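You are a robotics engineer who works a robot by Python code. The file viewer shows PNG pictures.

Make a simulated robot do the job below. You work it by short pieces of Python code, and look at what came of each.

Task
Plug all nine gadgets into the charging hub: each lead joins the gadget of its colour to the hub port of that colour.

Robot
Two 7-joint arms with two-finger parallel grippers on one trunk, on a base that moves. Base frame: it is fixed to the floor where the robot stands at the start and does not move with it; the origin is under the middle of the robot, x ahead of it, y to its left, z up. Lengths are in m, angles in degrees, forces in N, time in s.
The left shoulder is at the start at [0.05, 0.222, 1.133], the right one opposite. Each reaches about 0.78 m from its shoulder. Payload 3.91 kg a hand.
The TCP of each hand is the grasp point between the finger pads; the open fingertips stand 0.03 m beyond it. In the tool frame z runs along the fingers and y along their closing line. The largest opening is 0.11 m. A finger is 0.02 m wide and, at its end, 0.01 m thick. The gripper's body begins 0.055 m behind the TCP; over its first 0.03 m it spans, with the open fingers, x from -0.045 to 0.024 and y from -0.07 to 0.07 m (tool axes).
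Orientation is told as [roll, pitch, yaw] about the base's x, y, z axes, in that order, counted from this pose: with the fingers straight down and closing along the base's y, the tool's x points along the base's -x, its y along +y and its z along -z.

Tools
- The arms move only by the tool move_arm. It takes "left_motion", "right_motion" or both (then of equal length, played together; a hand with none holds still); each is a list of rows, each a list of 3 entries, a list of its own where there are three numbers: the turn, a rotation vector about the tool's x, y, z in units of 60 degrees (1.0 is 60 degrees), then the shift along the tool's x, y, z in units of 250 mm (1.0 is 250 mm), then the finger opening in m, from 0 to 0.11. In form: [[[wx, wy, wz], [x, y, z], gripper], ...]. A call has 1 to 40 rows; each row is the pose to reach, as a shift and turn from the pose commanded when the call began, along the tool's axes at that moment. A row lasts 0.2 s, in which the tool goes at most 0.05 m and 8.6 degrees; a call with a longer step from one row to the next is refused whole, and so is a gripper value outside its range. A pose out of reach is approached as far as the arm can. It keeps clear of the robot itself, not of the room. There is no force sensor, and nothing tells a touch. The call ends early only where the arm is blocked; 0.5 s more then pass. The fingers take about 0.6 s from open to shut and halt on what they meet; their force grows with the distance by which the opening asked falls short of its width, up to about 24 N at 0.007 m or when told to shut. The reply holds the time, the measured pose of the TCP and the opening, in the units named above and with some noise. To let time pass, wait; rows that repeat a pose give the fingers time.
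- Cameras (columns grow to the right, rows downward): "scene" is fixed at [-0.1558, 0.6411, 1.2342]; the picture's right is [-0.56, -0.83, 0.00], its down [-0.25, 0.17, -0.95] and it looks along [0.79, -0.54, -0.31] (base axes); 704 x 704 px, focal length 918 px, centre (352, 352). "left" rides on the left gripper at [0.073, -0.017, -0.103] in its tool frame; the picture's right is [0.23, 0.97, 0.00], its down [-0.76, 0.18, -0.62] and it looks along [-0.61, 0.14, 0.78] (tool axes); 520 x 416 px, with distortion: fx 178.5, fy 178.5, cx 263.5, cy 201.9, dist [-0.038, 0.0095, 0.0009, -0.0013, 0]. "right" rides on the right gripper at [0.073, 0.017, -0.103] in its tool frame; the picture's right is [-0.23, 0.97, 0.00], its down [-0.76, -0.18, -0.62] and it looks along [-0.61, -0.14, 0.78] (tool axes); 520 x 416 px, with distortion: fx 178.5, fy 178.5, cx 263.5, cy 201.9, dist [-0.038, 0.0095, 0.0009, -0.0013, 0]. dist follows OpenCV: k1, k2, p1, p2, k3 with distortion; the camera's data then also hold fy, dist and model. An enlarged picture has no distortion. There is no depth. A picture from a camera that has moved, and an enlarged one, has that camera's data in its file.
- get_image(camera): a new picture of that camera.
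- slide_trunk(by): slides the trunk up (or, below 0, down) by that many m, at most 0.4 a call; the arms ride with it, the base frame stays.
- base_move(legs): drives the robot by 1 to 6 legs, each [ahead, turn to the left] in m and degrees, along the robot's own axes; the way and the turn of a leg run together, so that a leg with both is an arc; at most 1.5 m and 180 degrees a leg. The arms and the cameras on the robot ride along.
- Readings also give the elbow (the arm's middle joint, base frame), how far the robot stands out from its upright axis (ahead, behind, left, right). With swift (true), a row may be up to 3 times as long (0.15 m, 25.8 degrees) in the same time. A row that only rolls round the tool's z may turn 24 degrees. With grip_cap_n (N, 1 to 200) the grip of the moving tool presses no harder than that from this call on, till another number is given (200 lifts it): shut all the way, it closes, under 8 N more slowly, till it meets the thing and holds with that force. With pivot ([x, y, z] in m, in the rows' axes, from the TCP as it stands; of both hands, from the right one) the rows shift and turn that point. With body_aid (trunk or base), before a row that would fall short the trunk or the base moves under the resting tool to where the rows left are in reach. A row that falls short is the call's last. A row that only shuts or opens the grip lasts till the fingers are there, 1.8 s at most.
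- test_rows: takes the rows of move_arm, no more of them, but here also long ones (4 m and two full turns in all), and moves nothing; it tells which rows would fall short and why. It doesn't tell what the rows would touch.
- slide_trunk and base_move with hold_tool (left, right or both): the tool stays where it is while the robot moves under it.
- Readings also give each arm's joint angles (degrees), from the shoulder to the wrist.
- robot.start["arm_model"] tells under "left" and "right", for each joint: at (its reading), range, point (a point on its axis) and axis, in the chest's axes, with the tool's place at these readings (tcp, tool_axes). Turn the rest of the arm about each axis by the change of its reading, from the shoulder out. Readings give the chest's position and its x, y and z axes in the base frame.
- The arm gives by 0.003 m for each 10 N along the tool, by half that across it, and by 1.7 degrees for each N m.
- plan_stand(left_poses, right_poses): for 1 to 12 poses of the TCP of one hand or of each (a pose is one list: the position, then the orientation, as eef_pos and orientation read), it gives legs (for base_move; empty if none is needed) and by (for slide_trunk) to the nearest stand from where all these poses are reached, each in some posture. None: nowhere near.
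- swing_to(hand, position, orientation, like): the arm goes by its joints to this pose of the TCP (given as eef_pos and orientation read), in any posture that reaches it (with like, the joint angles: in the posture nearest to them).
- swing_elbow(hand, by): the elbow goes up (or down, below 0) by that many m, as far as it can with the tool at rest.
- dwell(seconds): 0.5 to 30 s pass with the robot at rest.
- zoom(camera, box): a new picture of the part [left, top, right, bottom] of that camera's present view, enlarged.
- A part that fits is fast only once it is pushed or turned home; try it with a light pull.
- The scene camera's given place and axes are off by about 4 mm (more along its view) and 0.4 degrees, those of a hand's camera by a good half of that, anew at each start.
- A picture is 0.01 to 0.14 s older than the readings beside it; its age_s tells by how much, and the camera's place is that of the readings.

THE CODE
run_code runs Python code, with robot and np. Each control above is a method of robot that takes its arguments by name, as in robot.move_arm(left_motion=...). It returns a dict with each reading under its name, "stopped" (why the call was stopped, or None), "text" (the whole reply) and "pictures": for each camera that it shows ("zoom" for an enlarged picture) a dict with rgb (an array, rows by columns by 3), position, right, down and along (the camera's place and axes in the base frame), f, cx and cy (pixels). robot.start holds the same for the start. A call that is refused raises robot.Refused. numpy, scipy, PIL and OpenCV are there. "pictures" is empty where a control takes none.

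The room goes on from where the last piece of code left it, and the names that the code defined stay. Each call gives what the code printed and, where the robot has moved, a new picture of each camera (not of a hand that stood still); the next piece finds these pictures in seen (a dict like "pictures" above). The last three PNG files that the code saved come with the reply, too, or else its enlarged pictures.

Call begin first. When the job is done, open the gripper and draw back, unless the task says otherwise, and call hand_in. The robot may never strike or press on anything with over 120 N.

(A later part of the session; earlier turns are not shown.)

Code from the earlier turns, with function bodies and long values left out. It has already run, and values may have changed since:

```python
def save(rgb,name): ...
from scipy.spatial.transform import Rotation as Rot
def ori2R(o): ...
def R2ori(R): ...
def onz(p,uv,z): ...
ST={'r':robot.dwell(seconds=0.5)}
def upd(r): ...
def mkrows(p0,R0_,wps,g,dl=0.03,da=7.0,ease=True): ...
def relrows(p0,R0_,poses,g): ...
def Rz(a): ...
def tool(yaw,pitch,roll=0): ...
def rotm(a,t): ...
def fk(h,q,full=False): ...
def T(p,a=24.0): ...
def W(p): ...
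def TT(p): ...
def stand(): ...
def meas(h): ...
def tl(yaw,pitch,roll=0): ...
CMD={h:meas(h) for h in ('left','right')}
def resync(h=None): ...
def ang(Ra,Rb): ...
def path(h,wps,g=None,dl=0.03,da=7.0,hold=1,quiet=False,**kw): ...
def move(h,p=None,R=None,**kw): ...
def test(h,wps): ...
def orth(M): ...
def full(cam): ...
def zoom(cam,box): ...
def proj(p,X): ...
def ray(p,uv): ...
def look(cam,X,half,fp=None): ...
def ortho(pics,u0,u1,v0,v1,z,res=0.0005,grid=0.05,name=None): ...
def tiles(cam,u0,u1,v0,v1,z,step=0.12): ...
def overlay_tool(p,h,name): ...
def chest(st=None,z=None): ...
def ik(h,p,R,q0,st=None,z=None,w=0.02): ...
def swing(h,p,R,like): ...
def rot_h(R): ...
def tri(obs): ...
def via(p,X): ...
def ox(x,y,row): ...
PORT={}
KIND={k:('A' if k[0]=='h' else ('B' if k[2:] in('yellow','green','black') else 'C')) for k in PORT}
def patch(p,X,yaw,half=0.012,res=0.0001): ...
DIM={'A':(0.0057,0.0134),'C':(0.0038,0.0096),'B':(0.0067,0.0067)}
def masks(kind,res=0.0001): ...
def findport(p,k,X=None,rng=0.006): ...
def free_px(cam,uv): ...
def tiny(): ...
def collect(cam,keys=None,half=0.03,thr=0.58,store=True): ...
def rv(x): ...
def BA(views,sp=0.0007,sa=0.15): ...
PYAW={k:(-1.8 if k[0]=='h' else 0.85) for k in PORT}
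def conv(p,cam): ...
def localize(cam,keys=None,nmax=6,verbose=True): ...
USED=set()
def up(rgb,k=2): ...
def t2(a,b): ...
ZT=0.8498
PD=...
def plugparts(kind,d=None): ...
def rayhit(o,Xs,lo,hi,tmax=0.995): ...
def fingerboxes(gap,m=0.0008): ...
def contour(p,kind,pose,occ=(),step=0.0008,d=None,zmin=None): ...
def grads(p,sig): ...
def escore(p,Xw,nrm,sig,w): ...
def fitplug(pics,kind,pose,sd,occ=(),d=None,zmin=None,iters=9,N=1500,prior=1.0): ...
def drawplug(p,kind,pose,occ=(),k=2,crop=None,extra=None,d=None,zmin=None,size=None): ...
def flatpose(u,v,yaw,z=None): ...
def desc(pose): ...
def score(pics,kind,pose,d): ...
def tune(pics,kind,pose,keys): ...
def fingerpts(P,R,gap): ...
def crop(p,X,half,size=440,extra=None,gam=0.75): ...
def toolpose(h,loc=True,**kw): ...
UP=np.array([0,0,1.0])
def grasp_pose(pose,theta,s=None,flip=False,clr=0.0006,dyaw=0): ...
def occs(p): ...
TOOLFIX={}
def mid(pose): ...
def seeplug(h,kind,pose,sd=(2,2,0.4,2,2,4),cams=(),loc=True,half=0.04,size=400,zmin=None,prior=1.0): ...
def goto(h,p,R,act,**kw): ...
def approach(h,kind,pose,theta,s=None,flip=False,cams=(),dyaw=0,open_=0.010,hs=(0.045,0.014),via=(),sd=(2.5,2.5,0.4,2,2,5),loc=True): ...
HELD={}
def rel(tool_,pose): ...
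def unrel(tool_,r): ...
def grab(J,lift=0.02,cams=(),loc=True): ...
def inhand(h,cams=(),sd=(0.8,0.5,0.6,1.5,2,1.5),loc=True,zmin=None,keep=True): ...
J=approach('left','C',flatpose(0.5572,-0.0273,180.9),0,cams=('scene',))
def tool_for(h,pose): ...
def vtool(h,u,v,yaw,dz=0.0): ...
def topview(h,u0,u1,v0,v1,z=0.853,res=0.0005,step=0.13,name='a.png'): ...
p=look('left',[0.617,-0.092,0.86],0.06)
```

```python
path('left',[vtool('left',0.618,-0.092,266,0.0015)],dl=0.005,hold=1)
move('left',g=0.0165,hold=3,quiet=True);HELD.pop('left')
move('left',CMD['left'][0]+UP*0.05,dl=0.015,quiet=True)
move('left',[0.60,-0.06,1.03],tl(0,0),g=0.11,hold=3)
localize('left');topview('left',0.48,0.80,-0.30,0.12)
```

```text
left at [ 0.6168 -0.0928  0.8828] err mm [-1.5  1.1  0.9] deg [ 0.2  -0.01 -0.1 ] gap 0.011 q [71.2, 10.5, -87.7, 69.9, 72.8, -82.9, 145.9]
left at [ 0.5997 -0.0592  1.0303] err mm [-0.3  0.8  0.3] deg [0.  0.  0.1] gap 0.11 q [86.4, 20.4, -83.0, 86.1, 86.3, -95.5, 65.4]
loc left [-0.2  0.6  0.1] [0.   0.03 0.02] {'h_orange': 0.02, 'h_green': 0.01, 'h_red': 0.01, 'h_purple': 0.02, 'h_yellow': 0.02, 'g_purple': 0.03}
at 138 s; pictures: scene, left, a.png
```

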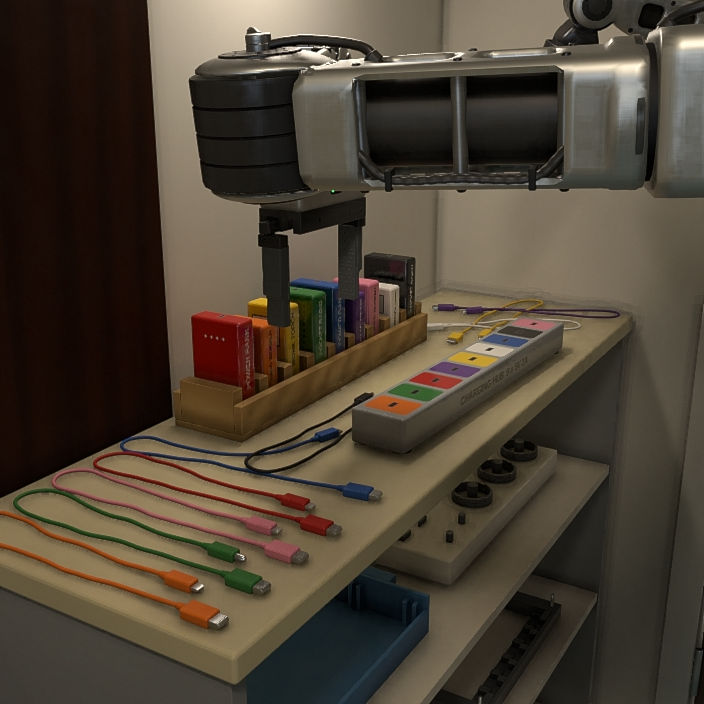

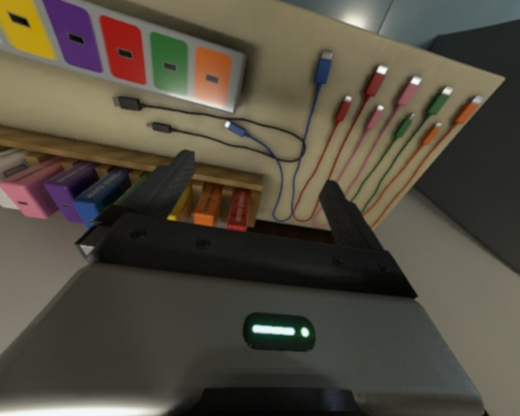

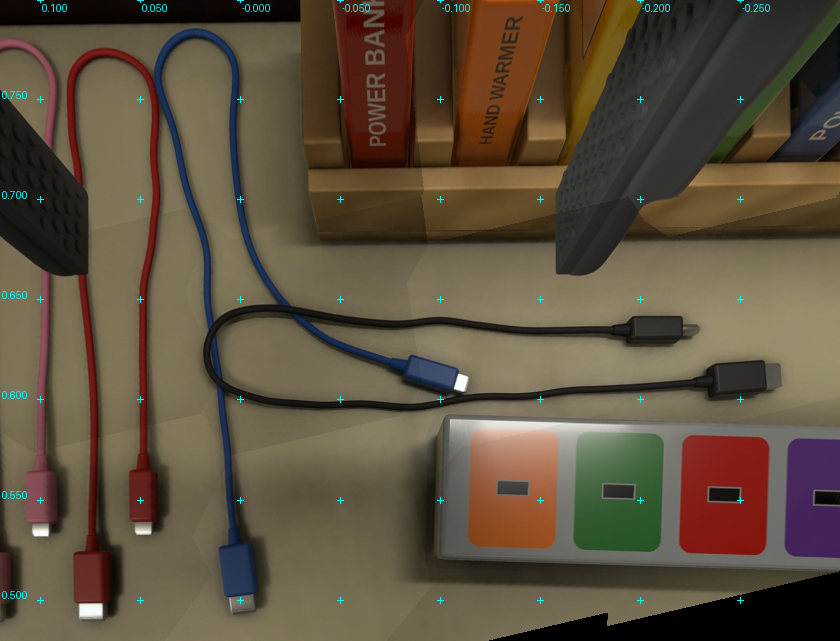

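```python
move('left',[0.56,0.13,1.2],tl(0,-20),quiet=True)
def qnow(h): return np.array(ST['r'][h+'_joint angles'])
def ins_nom(k,dz=0.0):
    R=tl(PYAW[k],-45);return PORT[k]+UP*(0.018+dz)-R@np.array([-0.0075,0,0.0275]),R
pb=flatpose(0.635,-0.208,270);pg=grasp_pose(pb,45,dyaw=6);pa_=grasp_pose(flatpose(0.610,-0.248,272),45)
for z in (1.2,1.15,1.1):
    print(z)
    for n,(p,R) in dict(pickB=pg,pickA=pa_,gb=ins_nom('g_black'),hb=ins_nom('h_black')).items(): print(n,p,ik('right',p,R,[100,35,-100,80,95,-80,20],z=z))
print(test('right',[([0.60,-0.3,1.1],tl(45,10)),(pg[0]+UP*0.14,pg[1]),(pg[0]+UP*0.045,pg[1]),pg]))
tiny()
```

```text
1.2
pickB [ 0.6335 -0.1889  0.8787] (array([  81.,  -13., -124.,   45.,   80.,  -98.,  -35.]), 0.0, array([ 0.461, -0.257,  1.145]))
pickA [ 0.6093 -0.2289  0.8787] (array([  85.,   -3., -124.,   61.,   82.,  -99.,  -25.]), 0.0, array([ 0.473, -0.305,  1.161]))
gb [ 0.7083 -0.4375  1.0046] (array([ 86.,  62., -96.,  99.,  52., -47.,  52.]), 0.0, array([ 0.334, -0.593,  1.187]))
hb [ 0.5173 -0.449   0.9215] (array([  79.,   87., -115.,  133.,   13.,  -47.,   83.]), 0.0, array([ 0.209, -0.635,  1.186]))
1.15
pickB [ 0.6335 -0.1889  0.8787] (array([  88.,  -10., -121.,   53.,   83., -102.,  -33.]), 0.0, array([ 0.469, -0.271,  1.132]))
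pickA [ 0.6093 -0.2289  0.8787] (array([  91.,   -1., -121.,   67.,   85., -103.,  -25.]), 0.0, array([ 0.476, -0.317,  1.145]))
gb [ 0.7083 -0.4375  1.0046] (array([ 93.,  63., -96., 100.,  59., -52.,  48.]), 0.0, array([ 0.331, -0.595,  1.157]))
hb [ 0.5173 -0.449   0.9215] (array([  90.,   92., -114.,  138.,   27.,  -51.,   72.]), 0.0, array([ 0.185, -0.637,  1.142]))
1.1
pickB [ 0.6335 -0.1889  0.8787] (array([  95.,   -8., -119.,   58.,   86., -106.,  -34.]), 0.0, array([ 0.471, -0.282,  1.115]))
pickA [ 0.6093 -0.2289  0.8787] (array([  97.,    1., -119.,   72.,   87., -106.,  -25.]), 0.0, array([ 0.476, -0.327,  1.126]))
gb [ 0.7083 -0.4375  1.0046] (array([100.,  63., -95.,  99.,  66., -57.,  44.]), 0.0, array([ 0.331, -0.594,  1.124]))
hb [ 0.5173 -0.449   0.9215] (array([  97.,   95., -108.,  141.,   42.,  -56.,   62.]), 0.0, array([ 0.17 , -0.637,  1.093]))
every row is in reach
at 141 s; pictures: scene, left, t.png
```

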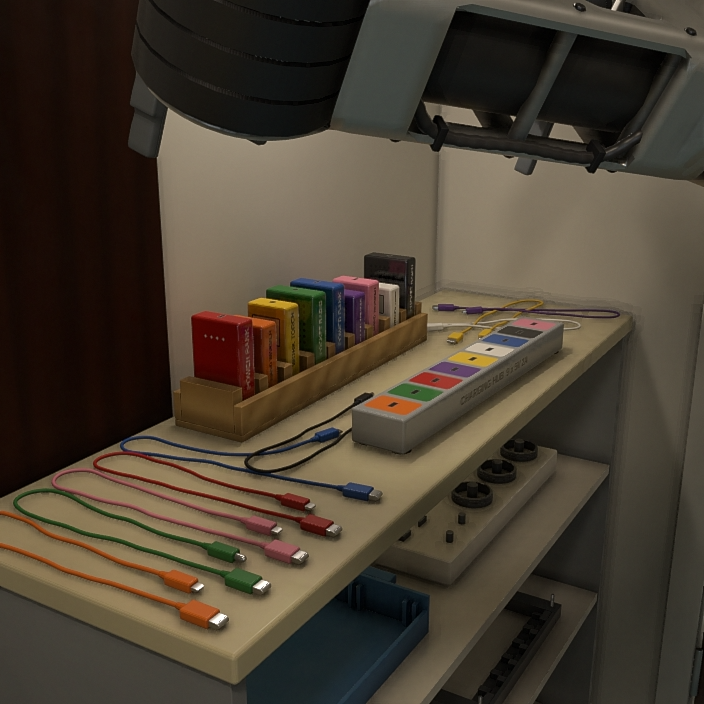

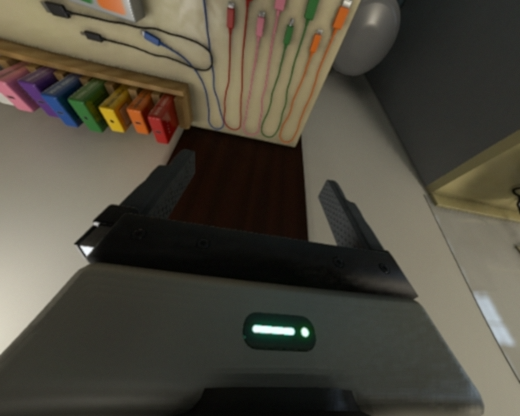

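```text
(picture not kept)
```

```python
path('right',[([0.60,-0.3,1.1],tl(45,10)),(pg[0]+UP*0.14+[-0.01,0,0],pg[1])],g=0.022)
J=approach('right','B',pb,45,cams=('scene',),dyaw=6,hs=(0.045,))
p=look('scene',[0.63,-0.12,0.96],0.16);save(p['rgb'],'b.png')
```

```text
right at [ 0.6224 -0.1882  1.0179] err mm [-1.1  0.7 -0.8] deg [-0.32  0.18  0.29] gap 0.0221 q [100.6, -6.6, -120.2, 64.2, 90.9, -106.4, -32.1]
right at [ 0.6318 -0.1886  0.9218] err mm [-1.7  0.3 -1.9] deg [-0.3  -0.03  0.3 ] gap 0.0221 q [87.0, -11.2, -125.4, 51.3, 84.8, -99.0, -33.5]
plug B mid [ 0.6347 -0.2065  0.8542] yaw -89.6 pitch 0.5 roll -2.0 [0.6, 0.55]
to go mm [  1.4   0.2 -43.2]
at 146 s; pictures: scene, right, a.png, b.png
```

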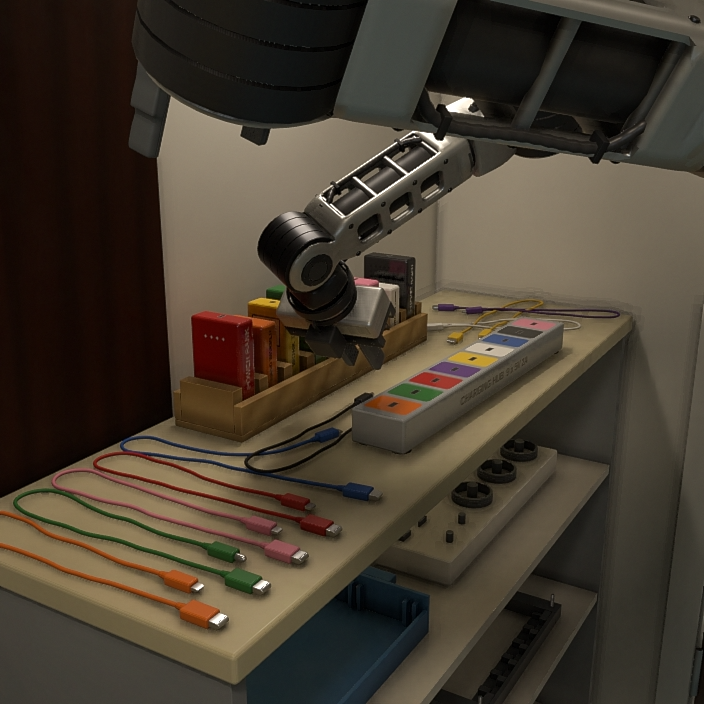

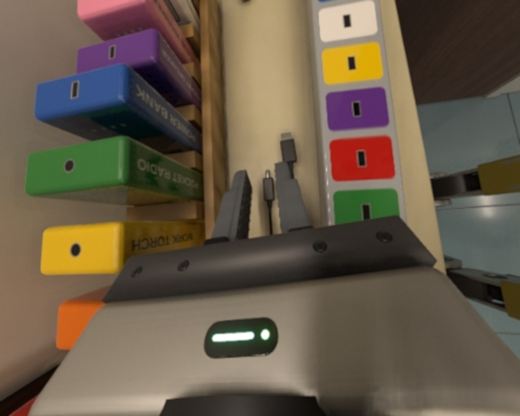

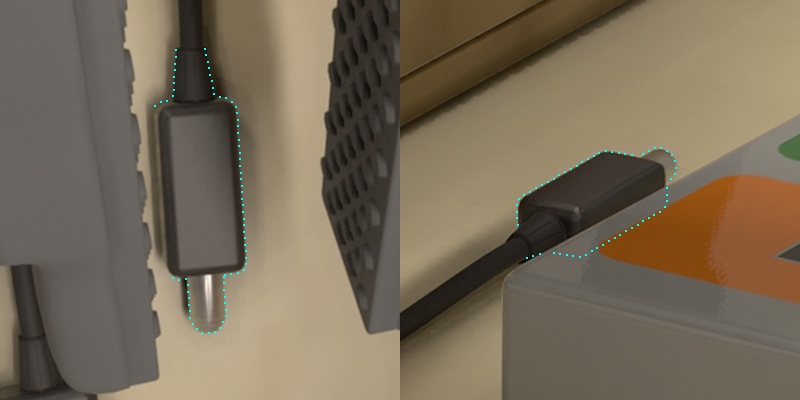

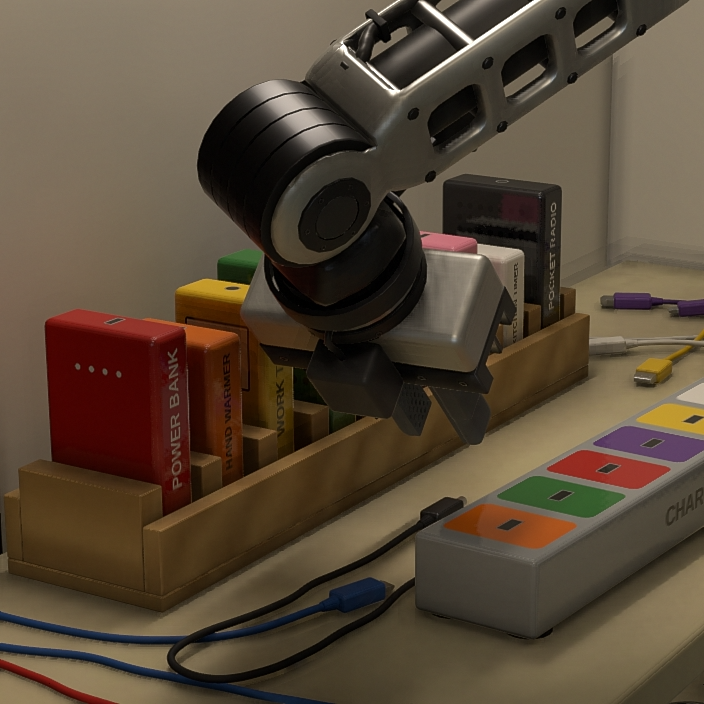

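```python
localize('right',nmax=8)
J=approach('right','B',J['pose'],45,dyaw=6,hs=(0.03,0.012),open_=0.009)
if J: 
    im0=ST['im'];grab(J,0.03,cams=('scene',));save(np.hstack([im0,ST['im']]),'a.png')
```

```text
loc right [0.5 0.7 0.1] [-0.   -0.09  0.  ] {'g_green': 0.02, 'g_blue': 0.03, 'h_green': 0.07, 'h_red': 0.02, 'h_purple': 0.01, 'g_purple': 0.02, 'h_yellow': 0.02, 'h_white': 0.01}
right at [ 0.6321 -0.1869  0.9083] err mm [-1.   0.5 -0.4] deg [-0.2  -0.02  0.33] gap 0.0211 q [84.7, -12.2, -126.0, 48.9, 83.6, -97.8, -33.9]
plug B mid [ 0.6348 -0.2063  0.8541] yaw -89.7 pitch 0.1 roll -0.5 [0.56]
plug B mid [ 0.6348 -0.2063  0.8541] yaw -89.9 pitch -0.3 roll 0.1 [0.59]
to go mm [ -0.6   0.2 -11.8]
down: meas-goal mm [ 0.5 -2.7  1.7]
gap 0.0111
cam-goal mm [ 0.6 -0.5  0.8]
gap 0.011
plug B mid [ 0.634  -0.2067  0.8861] yaw -83.5 pitch -0.3 roll -0.4 [0.68, 0.72]
in hand: front [ 5.29  0.4  40.69] change [1.03 0.4  0.53] axis [ 0.708 -0.005  0.706] turn [-0.1 -0.1 -0.5]
at 151 s; pictures: scene, right, a.png
```

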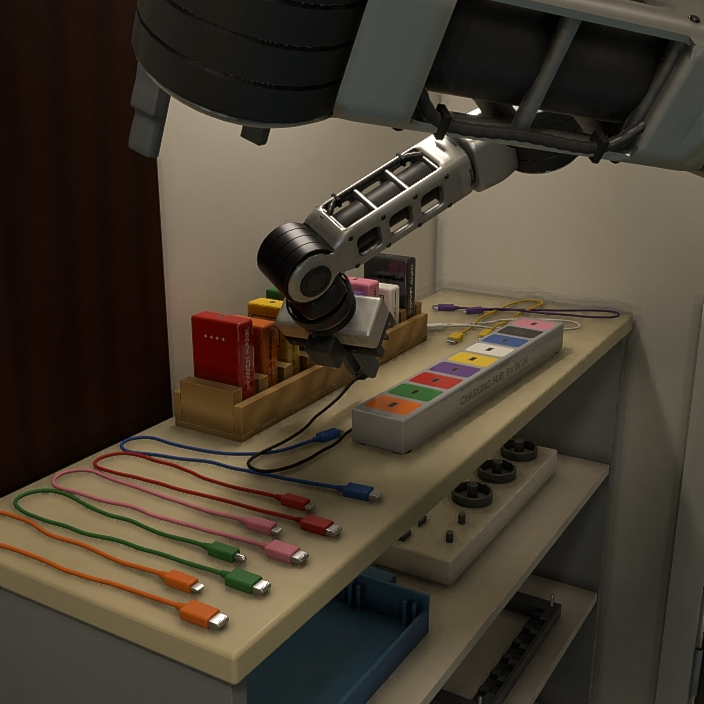

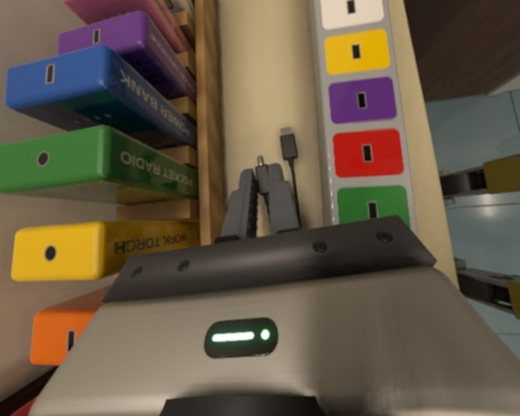

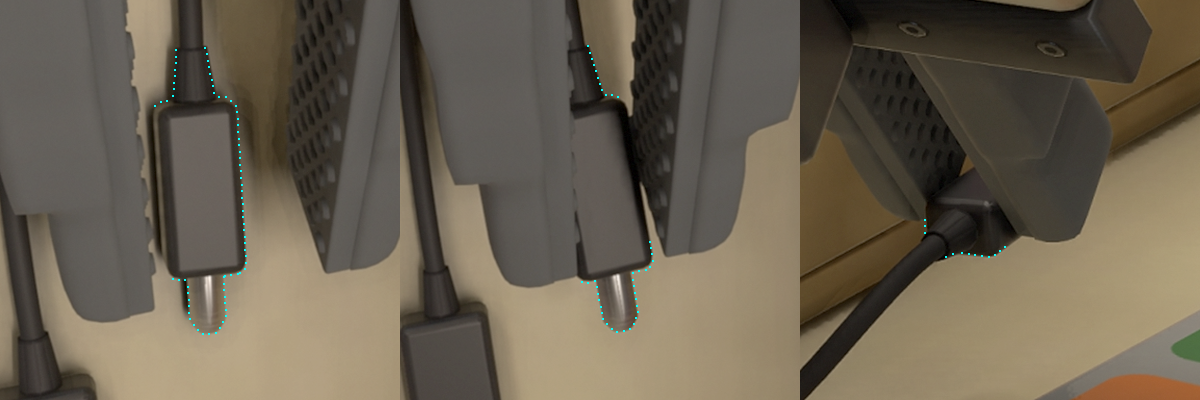

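```python
def port_pose(h,k,tipgap,yaw=None):
    H=HELD[h];yw=PYAW[k] if yaw is None else yaw
    y=Rz(yw)@np.array([0,1.,0])*np.sign(H['rel'][1][1,1])*H.get('ysign',1);a=-UP
    return PORT[k]+UP*(tipgap+PD[H['kind']]['tl']),np.array([a,y,np.cross(a,y)]).T
def at_port(h,k,tipgap,d=(0,0,0),yaw=None):
    p,R=tool_for(h,port_pose(h,k,tipgap,yaw));return p+np.array(d),R
def overview(name='b.png',c=(0.64,-0.33,0.96),half=0.24):
    p=look('scene',c,half);im=(255*(p['rgb']/255.)**0.8).astype(np.uint8);save(im,name);return im
wps=[([0.62,-0.2,1.03],CMD['right'][1]),([0.62,-0.29,1.07],tl(50,5)),([0.65,-0.39,1.07],tl(10,-38)),at_port('right','g_black',0.03)]
print(test('right',wps))
path('right',wps,dl=0.02,da=5,hold=3)
pose,act=inhand('right',('scene',),sd=(1,0.6,1,1.5,2.5,1.5));overview()
```

```text
every row is in reach
right at [ 0.7081 -0.4395  1.0439] err mm [ 0.2 -1.7  0. ] deg [-0.33 -0.11  0.13] gap 0.011 q [95.6, 62.5, -103.9, 98.9, 56.9, -47.0, 51.6]
plug B mid [ 0.7334 -0.4383  1.0246] yaw -141.1 pitch 89.3 roll 37.5 [0.49, 0.6]
in hand: front [ 5.36  0.35 40.61] change [ 0.07 -0.05 -0.08] axis [ 0.716 -0.007  0.698] turn [-0.2  0.6 -0.4]
at 159 s; pictures: scene, right, a.png, b.png
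```

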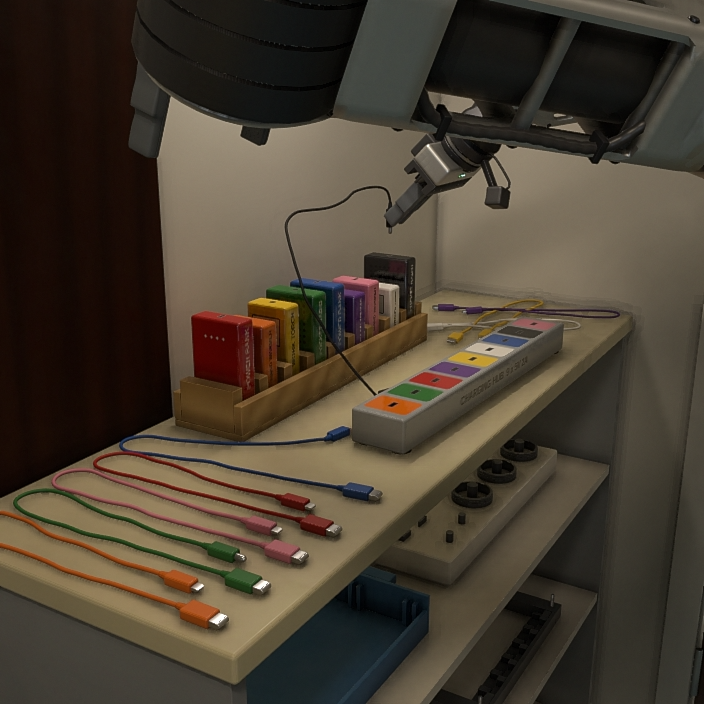

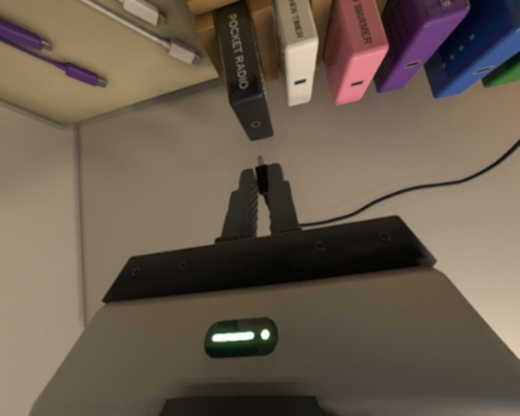

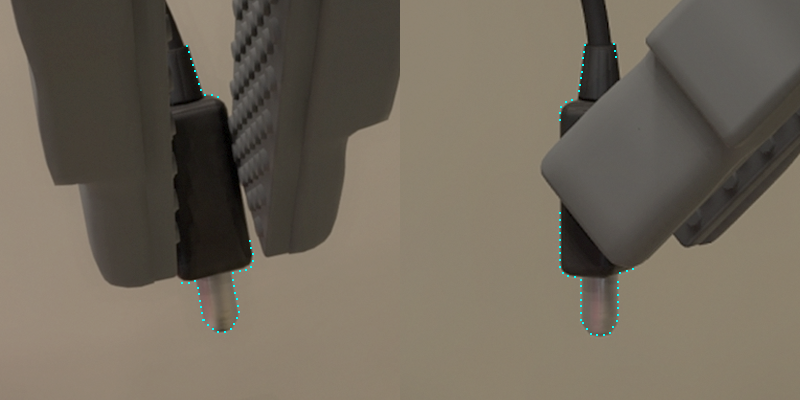

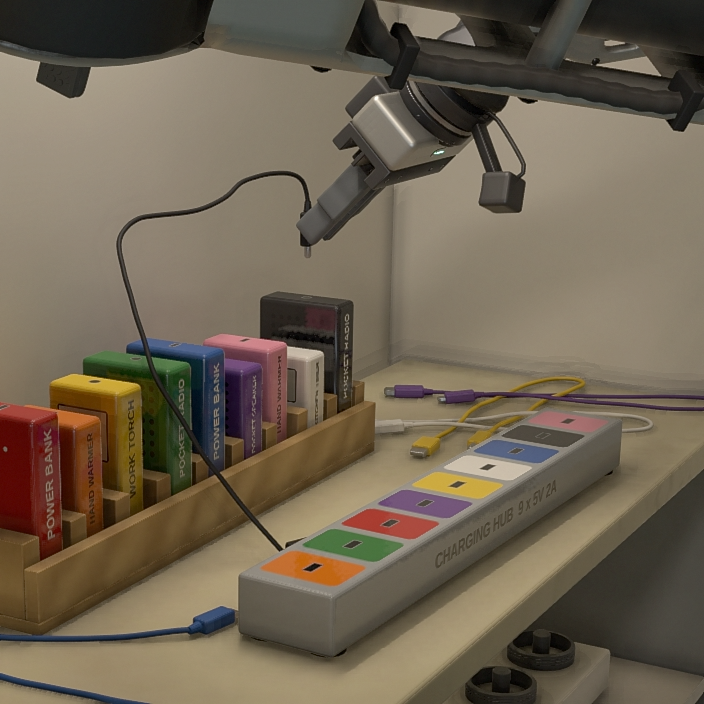

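```python
def tipof(h,pose): return pose[0]+pose[1][:,0]*PD[HELD[h]['kind']]['tl']
def portring(k):
    a,b=DIM[KIND[k]]
    if KIND[k]=='B': q=np.array([[a/2*np.cos(t),a/2*np.sin(t),0] for t in np.linspace(0,2*np.pi,16,endpoint=False)])
    else: q=np.array([[sa*a/2,t,0] for sa in(-1,1) for t in np.linspace(-b/2,b/2,7)])
    return q@Rz(PYAW[k]).T+PORT[k]
def status(h,k,cams=(),sd=(0.3,0.3,0.3,0.5,1,0.5),keep=False,show=True,size=380,nmax=4):
    H=HELD[h];localize(h,nmax=nmax,verbose=False)
    for c in cams:
        if c!='scene': localize(c,nmax=3,verbose=False)
    tl_=full(h)['tool'];TOOLFIX[(h,ST['r']['time_s'])]=tl_;pose0=unrel(tl_,H['rel'])
    X=(mid(pose0)+PORT[k]+UP*0.004)/2
    pics=[look(c,X,0.04 if c!='scene' else 0.05) for c in (h,)+tuple(cams)];oc=occs(pics[0]);zm=PORT[k][2]+0.0007
    pose,s=fitplug(pics,H['kind'],pose0,sd,oc,zmin=zm,N=800,iters=7)
    r=rel(tl_,pose);ch=(pose[0]-pose0[0])*1000
    if keep: H['rel']=r
    e=(tipof(h,pose)-PORT[k])*1000;ef=(pose[0]-PORT[k])*1000
    Rp=port_pose(h,k,0)[1];er=np.degrees(Rot.from_matrix(pose[1]@Rp.T).as_rotvec())
    print('tip-port',e.round(2),'front',ef.round(2),'rot',er.round(1),'fit moved',ch.round(1),s)
    ST['im']=np.hstack([drawplug(p,H['kind'],pose,oc,crop=(X,0.026),size=size,zmin=zm,extra=portring(k)) for p in pics]);ST['pics']=pics
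    if show: save(ST['im'],'a.png')
    return pose,tl_
def servo(h,k,gaps=(0.010,0.003),cams=(),tol=0.55,tries=5,first=None,yaw=None):
    pose,act=first if first else status(h,k,cams)
    for gi,g in enumerate(gaps):
        for t in range(tries if gi==len(gaps)-1 else 1):
            tp=port_pose(h,k,g,yaw);r=rel(act,pose)
            if t==0 and gi==0:
                R=tp[1]@r[1].T;goto(h,tp[0]-R@r[0],R,act,dl=0.008,hold=2,quiet=True)
            else:
                d=PORT[k]+UP*g-tipof(h,pose);move(h,CMD[h][0]+d*(1.0 if t==0 else 0.7),dl=0.004,hold=2,quiet=True)
            if not ST['ok']: return None
            pose,act=status(h,k,cams);e=(tipof(h,pose)-PORT[k])*1000
            if np.abs(e[:2]).max()<tol: break
    return pose,act
S_=servo('right','g_black',cams=('scene',),first=(pose,act))
```

```text
tip-port [-0.71  0.74  9.12] front [-0.7   0.77 18.12] rot [-0.2  0.1  0.1] fit moved [-0.   0.  -0.1] [0.48, 0.64]
tip-port [-0.65  1.03  3.67] front [-0.62  1.03 12.67] rot [0.  0.2 0.1] fit moved [-0.2  0.  -0. ] [0.57, 0.68]
tip-port [0.04 0.16 3.74] front [ 0.06  0.18 12.74] rot [-0.1  0.1  0.2] fit moved [-0.   0.   0.1] [0.52, 0.68]
at 162 s; pictures: scene, right, a.png
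```

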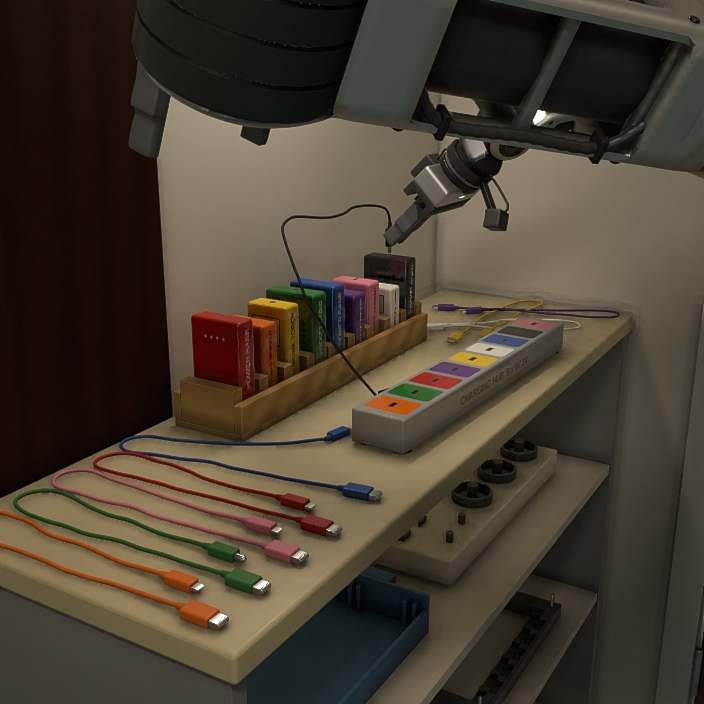

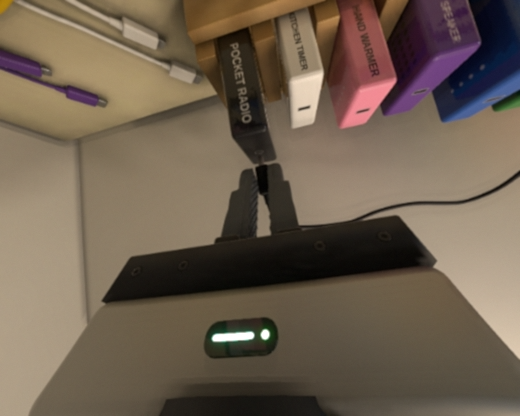

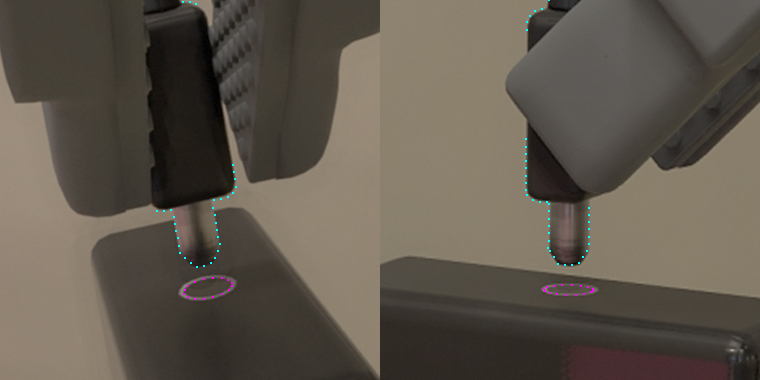

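```python
USED.add('g_black');ims=[]
for d in (0.0077,0.005):
    move('right',CMD['right'][0]-UP*d,dl=0.002,hold=2,quiet=True);pose,act=status('right','g_black',('scene',));ims.append(ST['im'])
    print('tool-cmd',((act[0]-CMD['right'][0])*1000).round(1))
save(np.vstack(ims),'a.png')
```

```text
tip-port [-0.01  0.08 -2.31] front [-0.02  0.04  6.69] rot [ 0.2 -0.   0.2] fit moved [-0.   0.   0.1] [0.57, 0.71]
tool-cmd [-0.8  0.1  2. ]
tip-port [ 0.21  0.32 -4.21] front [0.13 0.27 4.79] rot [ 0.3 -0.5  0.2] fit moved [-0.1  0.1  0.1] [0.53, 0.72]
tool-cmd [-0.8  0.3  4.9]
at 164 s; pictures: scene, right, a.png
```

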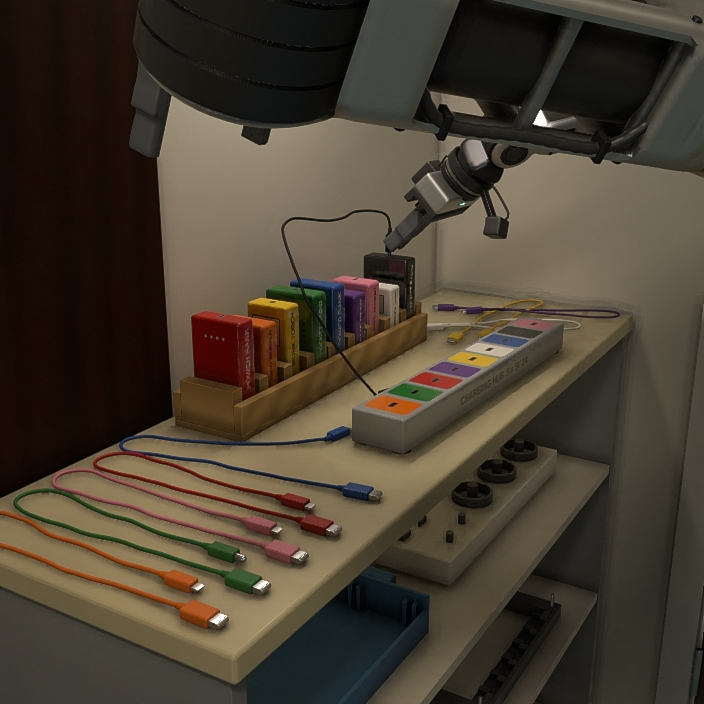

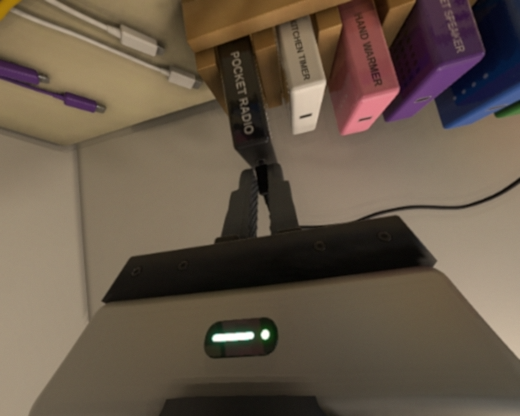

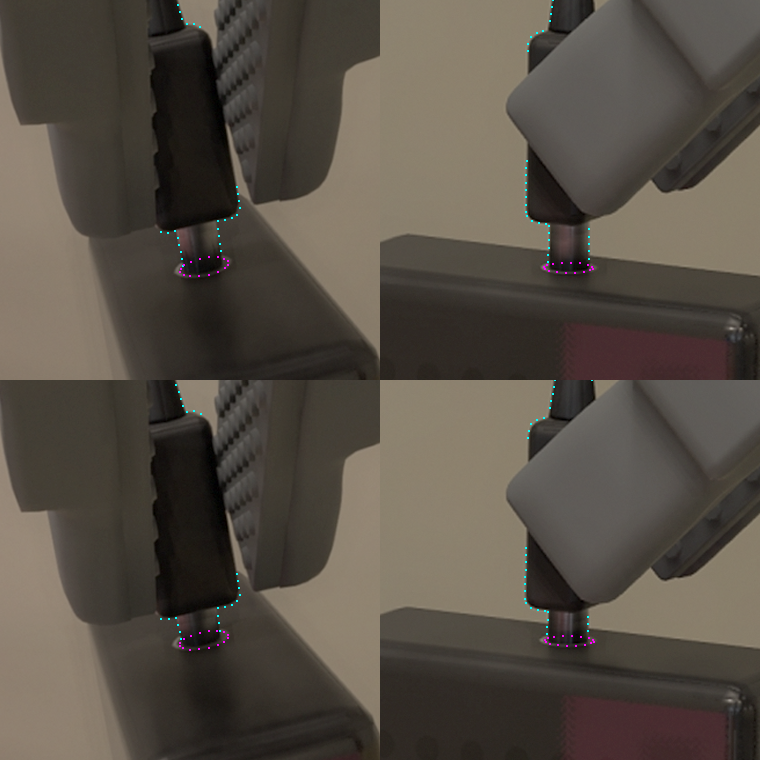

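```python
for i in range(4):
    move('right',CMD['right'][0]-UP*0.002,dl=0.001,hold=2,quiet=True);pose,act=status('right','g_black',('scene',))
    lag=(act[0]-CMD['right'][0])*1000;print('tool-cmd',lag.round(1))
    if pose[0][2]-PORT['g_black'][2]<0.0005 or lag[2]>9: break
```

```text
tip-port [ 0.15  0.44 -4.93] front [0.04 0.38 4.07] rot [ 0.3 -0.7  0.2] fit moved [0.  0.1 0.1] [0.58, 0.72]
tool-cmd [-1.2  0.4  6.1]
tip-port [ 0.11  0.35 -7.54] front [0.02 0.3  1.46] rot [ 0.3 -0.5  0.2] fit moved [-0.1  0.1  0.1] [0.7, 0.74]
tool-cmd [-1.1  0.4  5.5]
tip-port [ 0.23  0.4  -9.38] front [ 0.14  0.35 -0.38] rot [ 0.3 -0.5  0.2] fit moved [-0.2  0.  -0.1] [0.72, 0.74]
tool-cmd [-0.8  0.4  5.8]
at 168 s; pictures: scene, right, a.png
```

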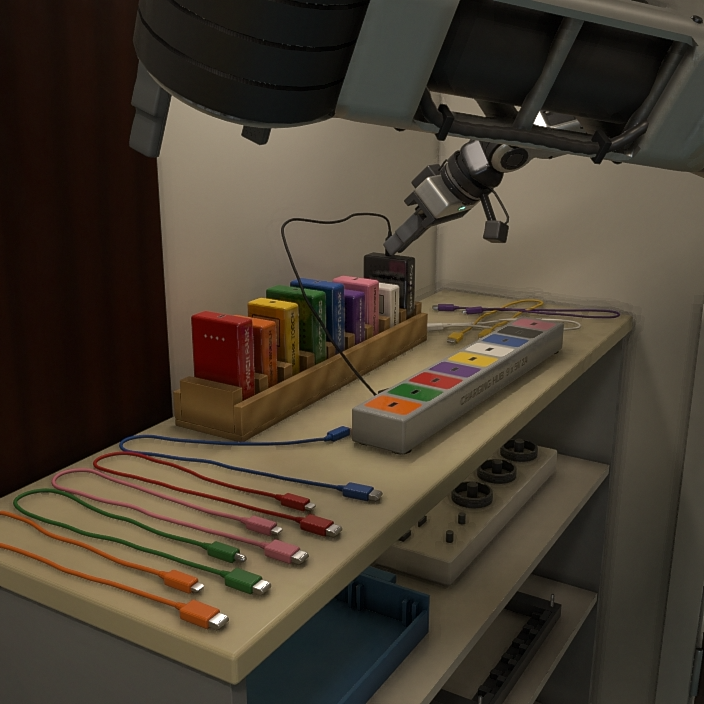

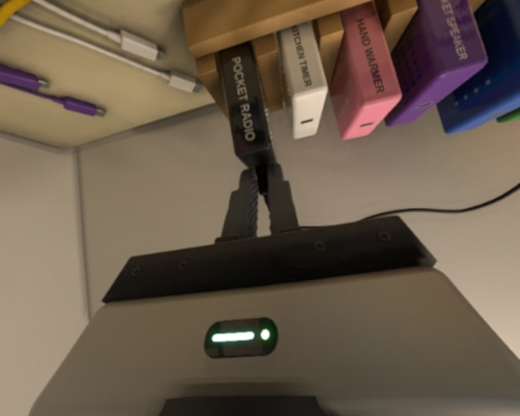

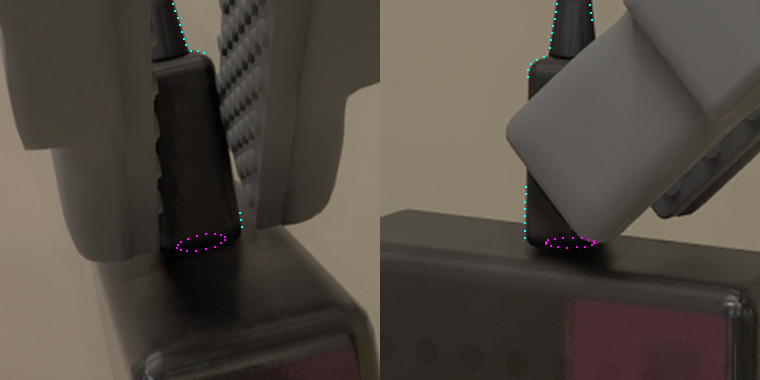

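```python
ims=[]
for d in (-0.0015,0.007,0.003,0.002):
    move('right',CMD['right'][0]+UP*d,dl=0.002,hold=2,quiet=True);pose,act=status('right','g_black',('scene',),size=330)
    lag=(act[0]-CMD['right'][0])*1000;print(d,'tool-cmd',lag.round(1));ims.append(ST['im'])
    if pose[0][2]-PORT['g_black'][2]>0.0012: break
save(np.vstack([ims[0],ims[-1]]),'a.png')
```

```text
tip-port [ 0.19  0.23 -9.36] front [ 0.1   0.18 -0.36] rot [ 0.3 -0.6  0.2] fit moved [-0.   0.  -0.1] [0.72, 0.74]
-0.0015 tool-cmd [-1.2  0.3  7.3]
tip-port [ 0.13  0.13 -9.38] front [ 0.15  0.07 -0.38] rot [0.4 0.1 0.2] fit moved [-0.2  0.  -0.1] [0.72, 0.74]
0.007 tool-cmd [-0.5  0.1  0.6]
tip-port [ 0.31 -0.05 -6.95] front [ 0.34 -0.11  2.05] rot [0.4 0.2 0.2] fit moved [-0.2  0.1  0. ] [0.48, 0.67]
0.003 tool-cmd [-0.2 -0.1 -0. ]
at 170 s; pictures: scene, a.png
```

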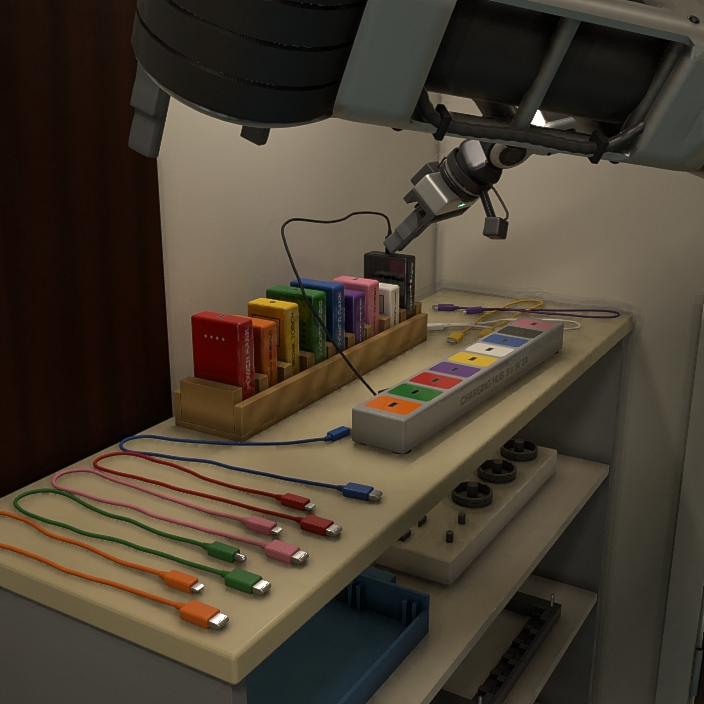

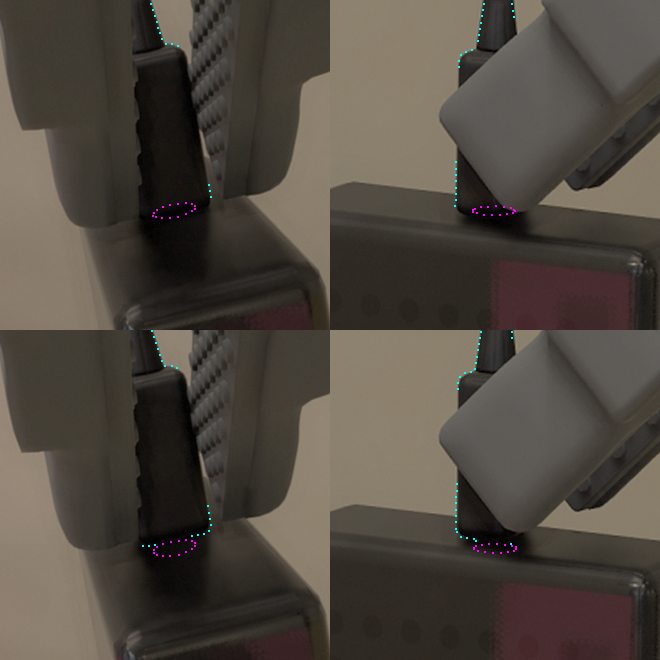

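```python
move('right',CMD['right'][0]-UP*0.005,dl=0.002,hold=1,quiet=True);move('right',CMD['right'][0]+UP*0.002,dl=0.002,hold=1,quiet=True)
def release(h,back=0.06,extra=0.010):
    H=HELD.pop(h);move(h,g=PD[H['kind']]['W']+extra,hold=3,quiet=True)
    move(h,CMD[h][0]-CMD[h][1][:,2]*0.015,dl=0.005,hold=0,quiet=True)
    move(h,CMD[h][0]-CMD[h][1][:,2]*(back-0.015),dl=0.015,hold=1,quiet=True)
release('right')
p=look('scene',PORT['g_black']+UP*0.01,0.05);im0=crop(p,PORT['g_black']+UP*0.01,0.03)
move('right',[0.56,-0.36,1.12],tl(0,-20),g=0.11);move('right',[0.57,-0.25,1.10],tl(0,-5))
localize('right');p=look('right',[0.62,-0.25,0.86],0.09)
save(np.hstack([im0[:417],p['rgb'][::-1,::-1]]),'a.png');overview()
```

```text
right at [ 0.5578 -0.359   1.1215] err mm [-2.2  1.   1.5] deg [-0.28 -0.    0.2 ] gap 0.1097 q [107.1, 62.4, -94.0, 120.5, 85.3, -85.4, 58.3]
right at [ 0.57   -0.2504  1.0996] err mm [ 0.  -0.4 -0.4] deg [ 0.  0. -0.] gap 0.1097 q [103.5, 38.1, -94.3, 104.1, 96.8, -89.4, 65.8]
loc right [ 0.7  0.3 -0.3] [ 0.04  0.   -0.01] {'h_red': 0.03, 'h_purple': 0.02, 'h_green': 0.02, 'h_yellow': 0.02, 'h_orange': 0.01, 'g_green': 0.01}
at 179 s; pictures: scene, right, a.png, b.png
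```

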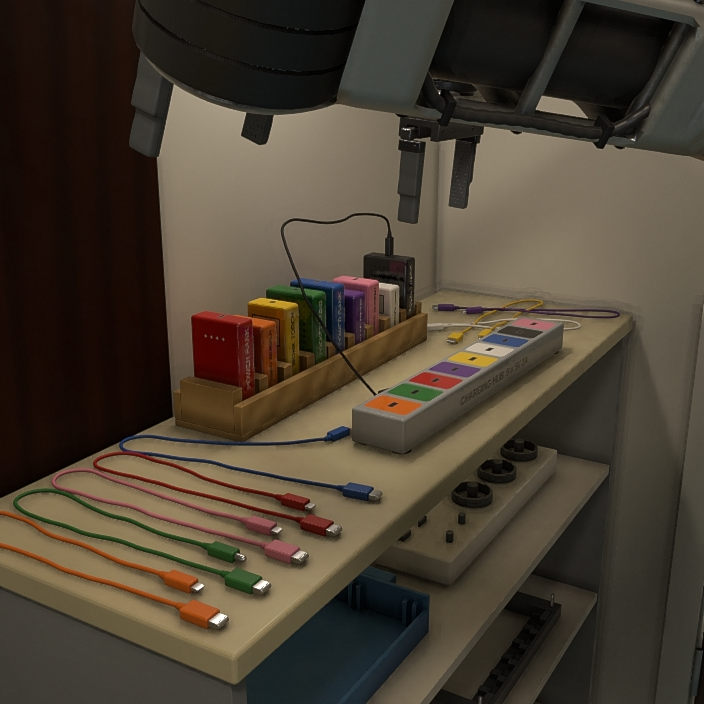

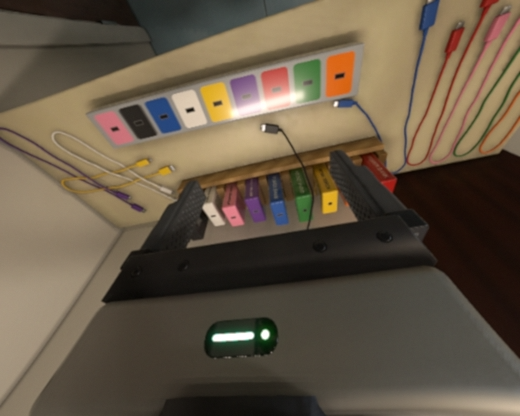

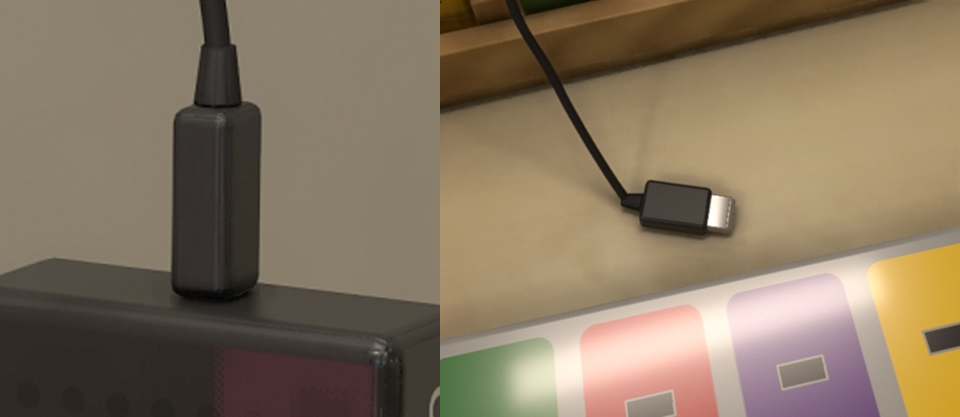

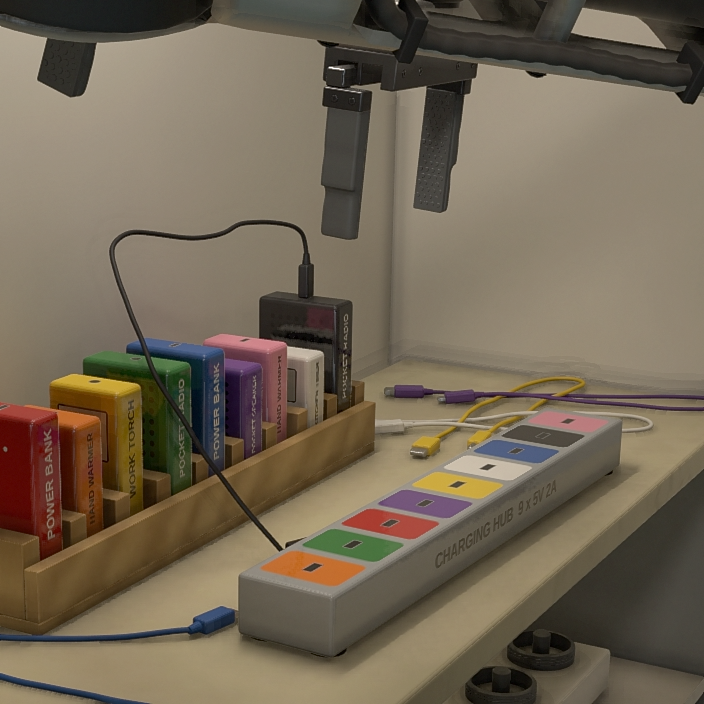

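```python
def onz(p,uv,z):
    o,d=ray(p,uv);return o+d*(z-o[2])/d[2]
def guess(p,uv_mid,uv_tip,flip=True,z=None):
    H,Wd=p['rgb'].shape[:2];f=(lambda a:(Wd-a[0],H-a[1])) if flip else (lambda a:a)
    m=onz(p,f(uv_mid),(z or ZT)+0.007);t=onz(p,f(uv_tip),(z or ZT)+0.005);return flatpose(m[0],m[1],np.degrees(np.arctan2(t[1]-m[1],t[0]-m[0])),None if z is None else z+0.004)
g=guess(p,(237,207),(292,216));print(desc(g))
pose,act=seeplug('right','A',g,(2,2,0.6,4,4,5),loc=False)
yw=np.degrees(np.arctan2(pose[1][1,0],pose[1][0,0]));dy=float(np.clip(-97-yw,-15,15));print(dy)
pg=grasp_pose(pose,45,dyaw=dy)
wps=[([0.54,-0.25,1.08],tl(45,15)),(pg[0]+[-0.06,0,0.12],pg[1]),(pg[0]+[-0.03,0,0.07],pg[1])]
print(test('right',wps+[pg]))
J=approach('right','A',pose,45,dyaw=dy,hs=(0.045,),via=wps,open_=0.012);overview(c=(0.64,-0.22,0.96),half=0.18);
```

```text
mid [ 0.6176 -0.2399  0.8538] yaw -110.7 pitch 0.0 roll 0.0
plug A mid [ 0.6185 -0.24    0.854 ] yaw -111.6 pitch 1.0 roll 6.9 [0.46]
14.637288736768369
every row is in reach
right at [ 0.6224 -0.2226  0.9245] err mm [ 0.3 -1.3  0.8] deg [-0.02 -0.14  0.04] gap 0.0281 q [85.2, -7.0, -124.1, 49.6, 88.1, -101.8, -26.7]
plug A mid [ 0.6186 -0.2396  0.8539] yaw -110.7 pitch 1.0 roll 6.6 [0.49]
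to go mm [ -1.1   1.1 -46. ]
at 183 s; pictures: scene, right, a.png, b.png
```

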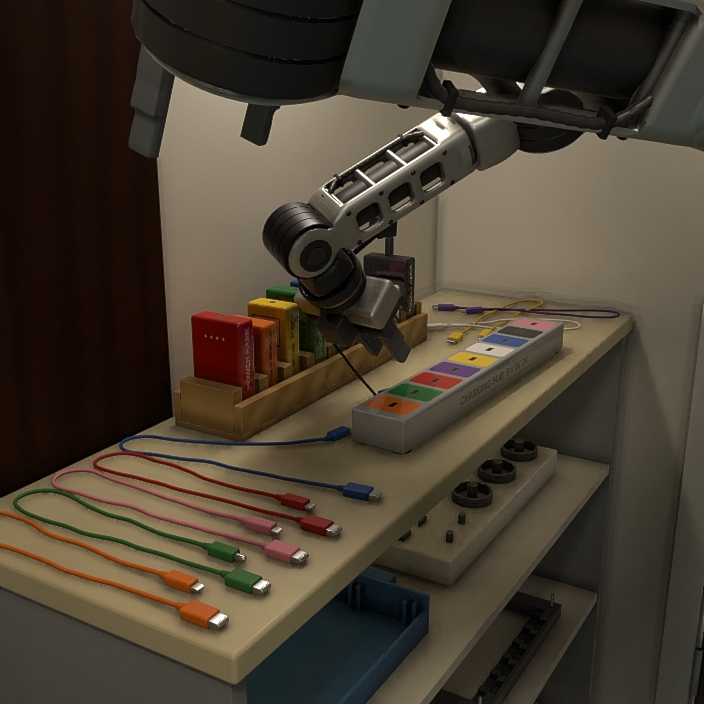

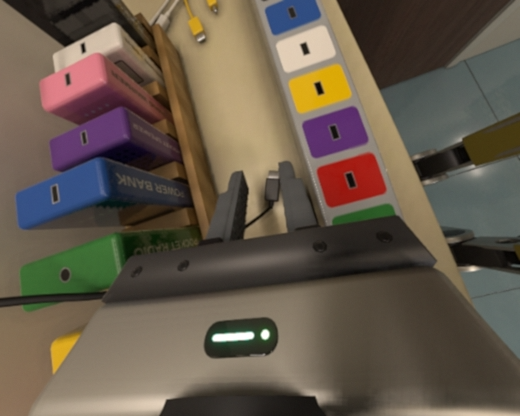

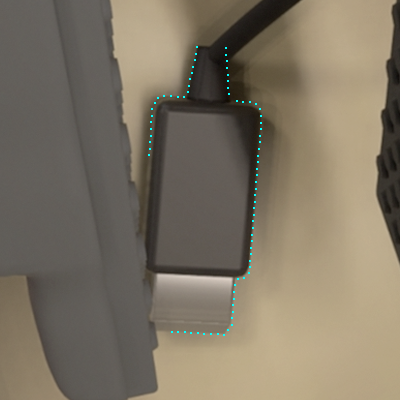

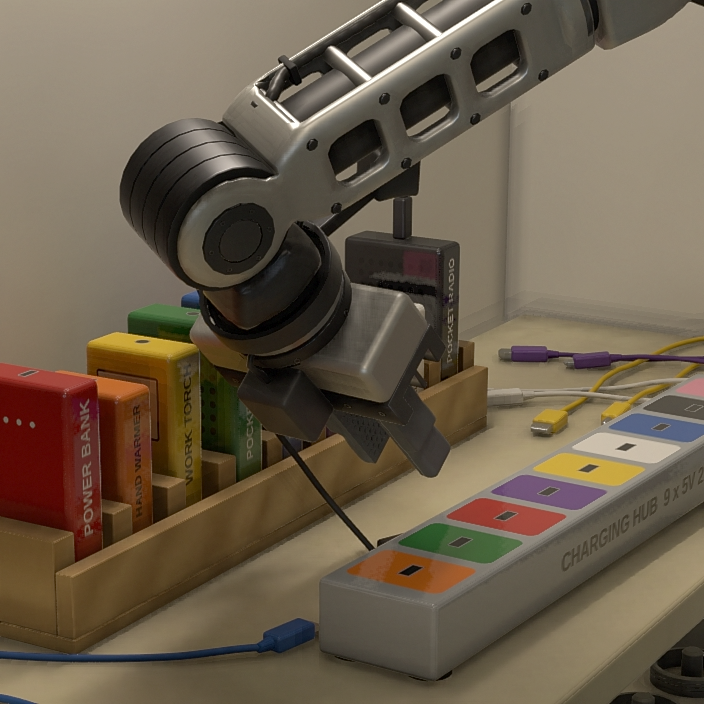

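```python
J=approach('right','A',J['pose'],45,dyaw=dy,hs=(0.03,0.02,0.011),open_=0.014,sd=(2.5,2.5,0.5,4,3,5))
```

```text
right at [ 0.6225 -0.2215  0.9103] err mm [ 0.6 -0.7  1.6] deg [-0.  -0.   0.1] gap 0.0302 q [82.9, -8.0, -124.6, 47.4, 86.8, -100.5, -27.6]
plug A mid [ 0.6178 -0.2394  0.8539] yaw -108.8 pitch 1.6 roll 10.1 [0.47]
plug A mid [ 0.6177 -0.2394  0.8539] yaw -108.8 pitch 1.6 roll 10.3 [0.47]
plug A mid [ 0.6178 -0.2392  0.8541] yaw -109.2 pitch 1.4 roll 10.5 [0.48]
to go mm [ -0.1  -0.3 -11. ]
at 185 s; pictures: scene, right, a.png
```

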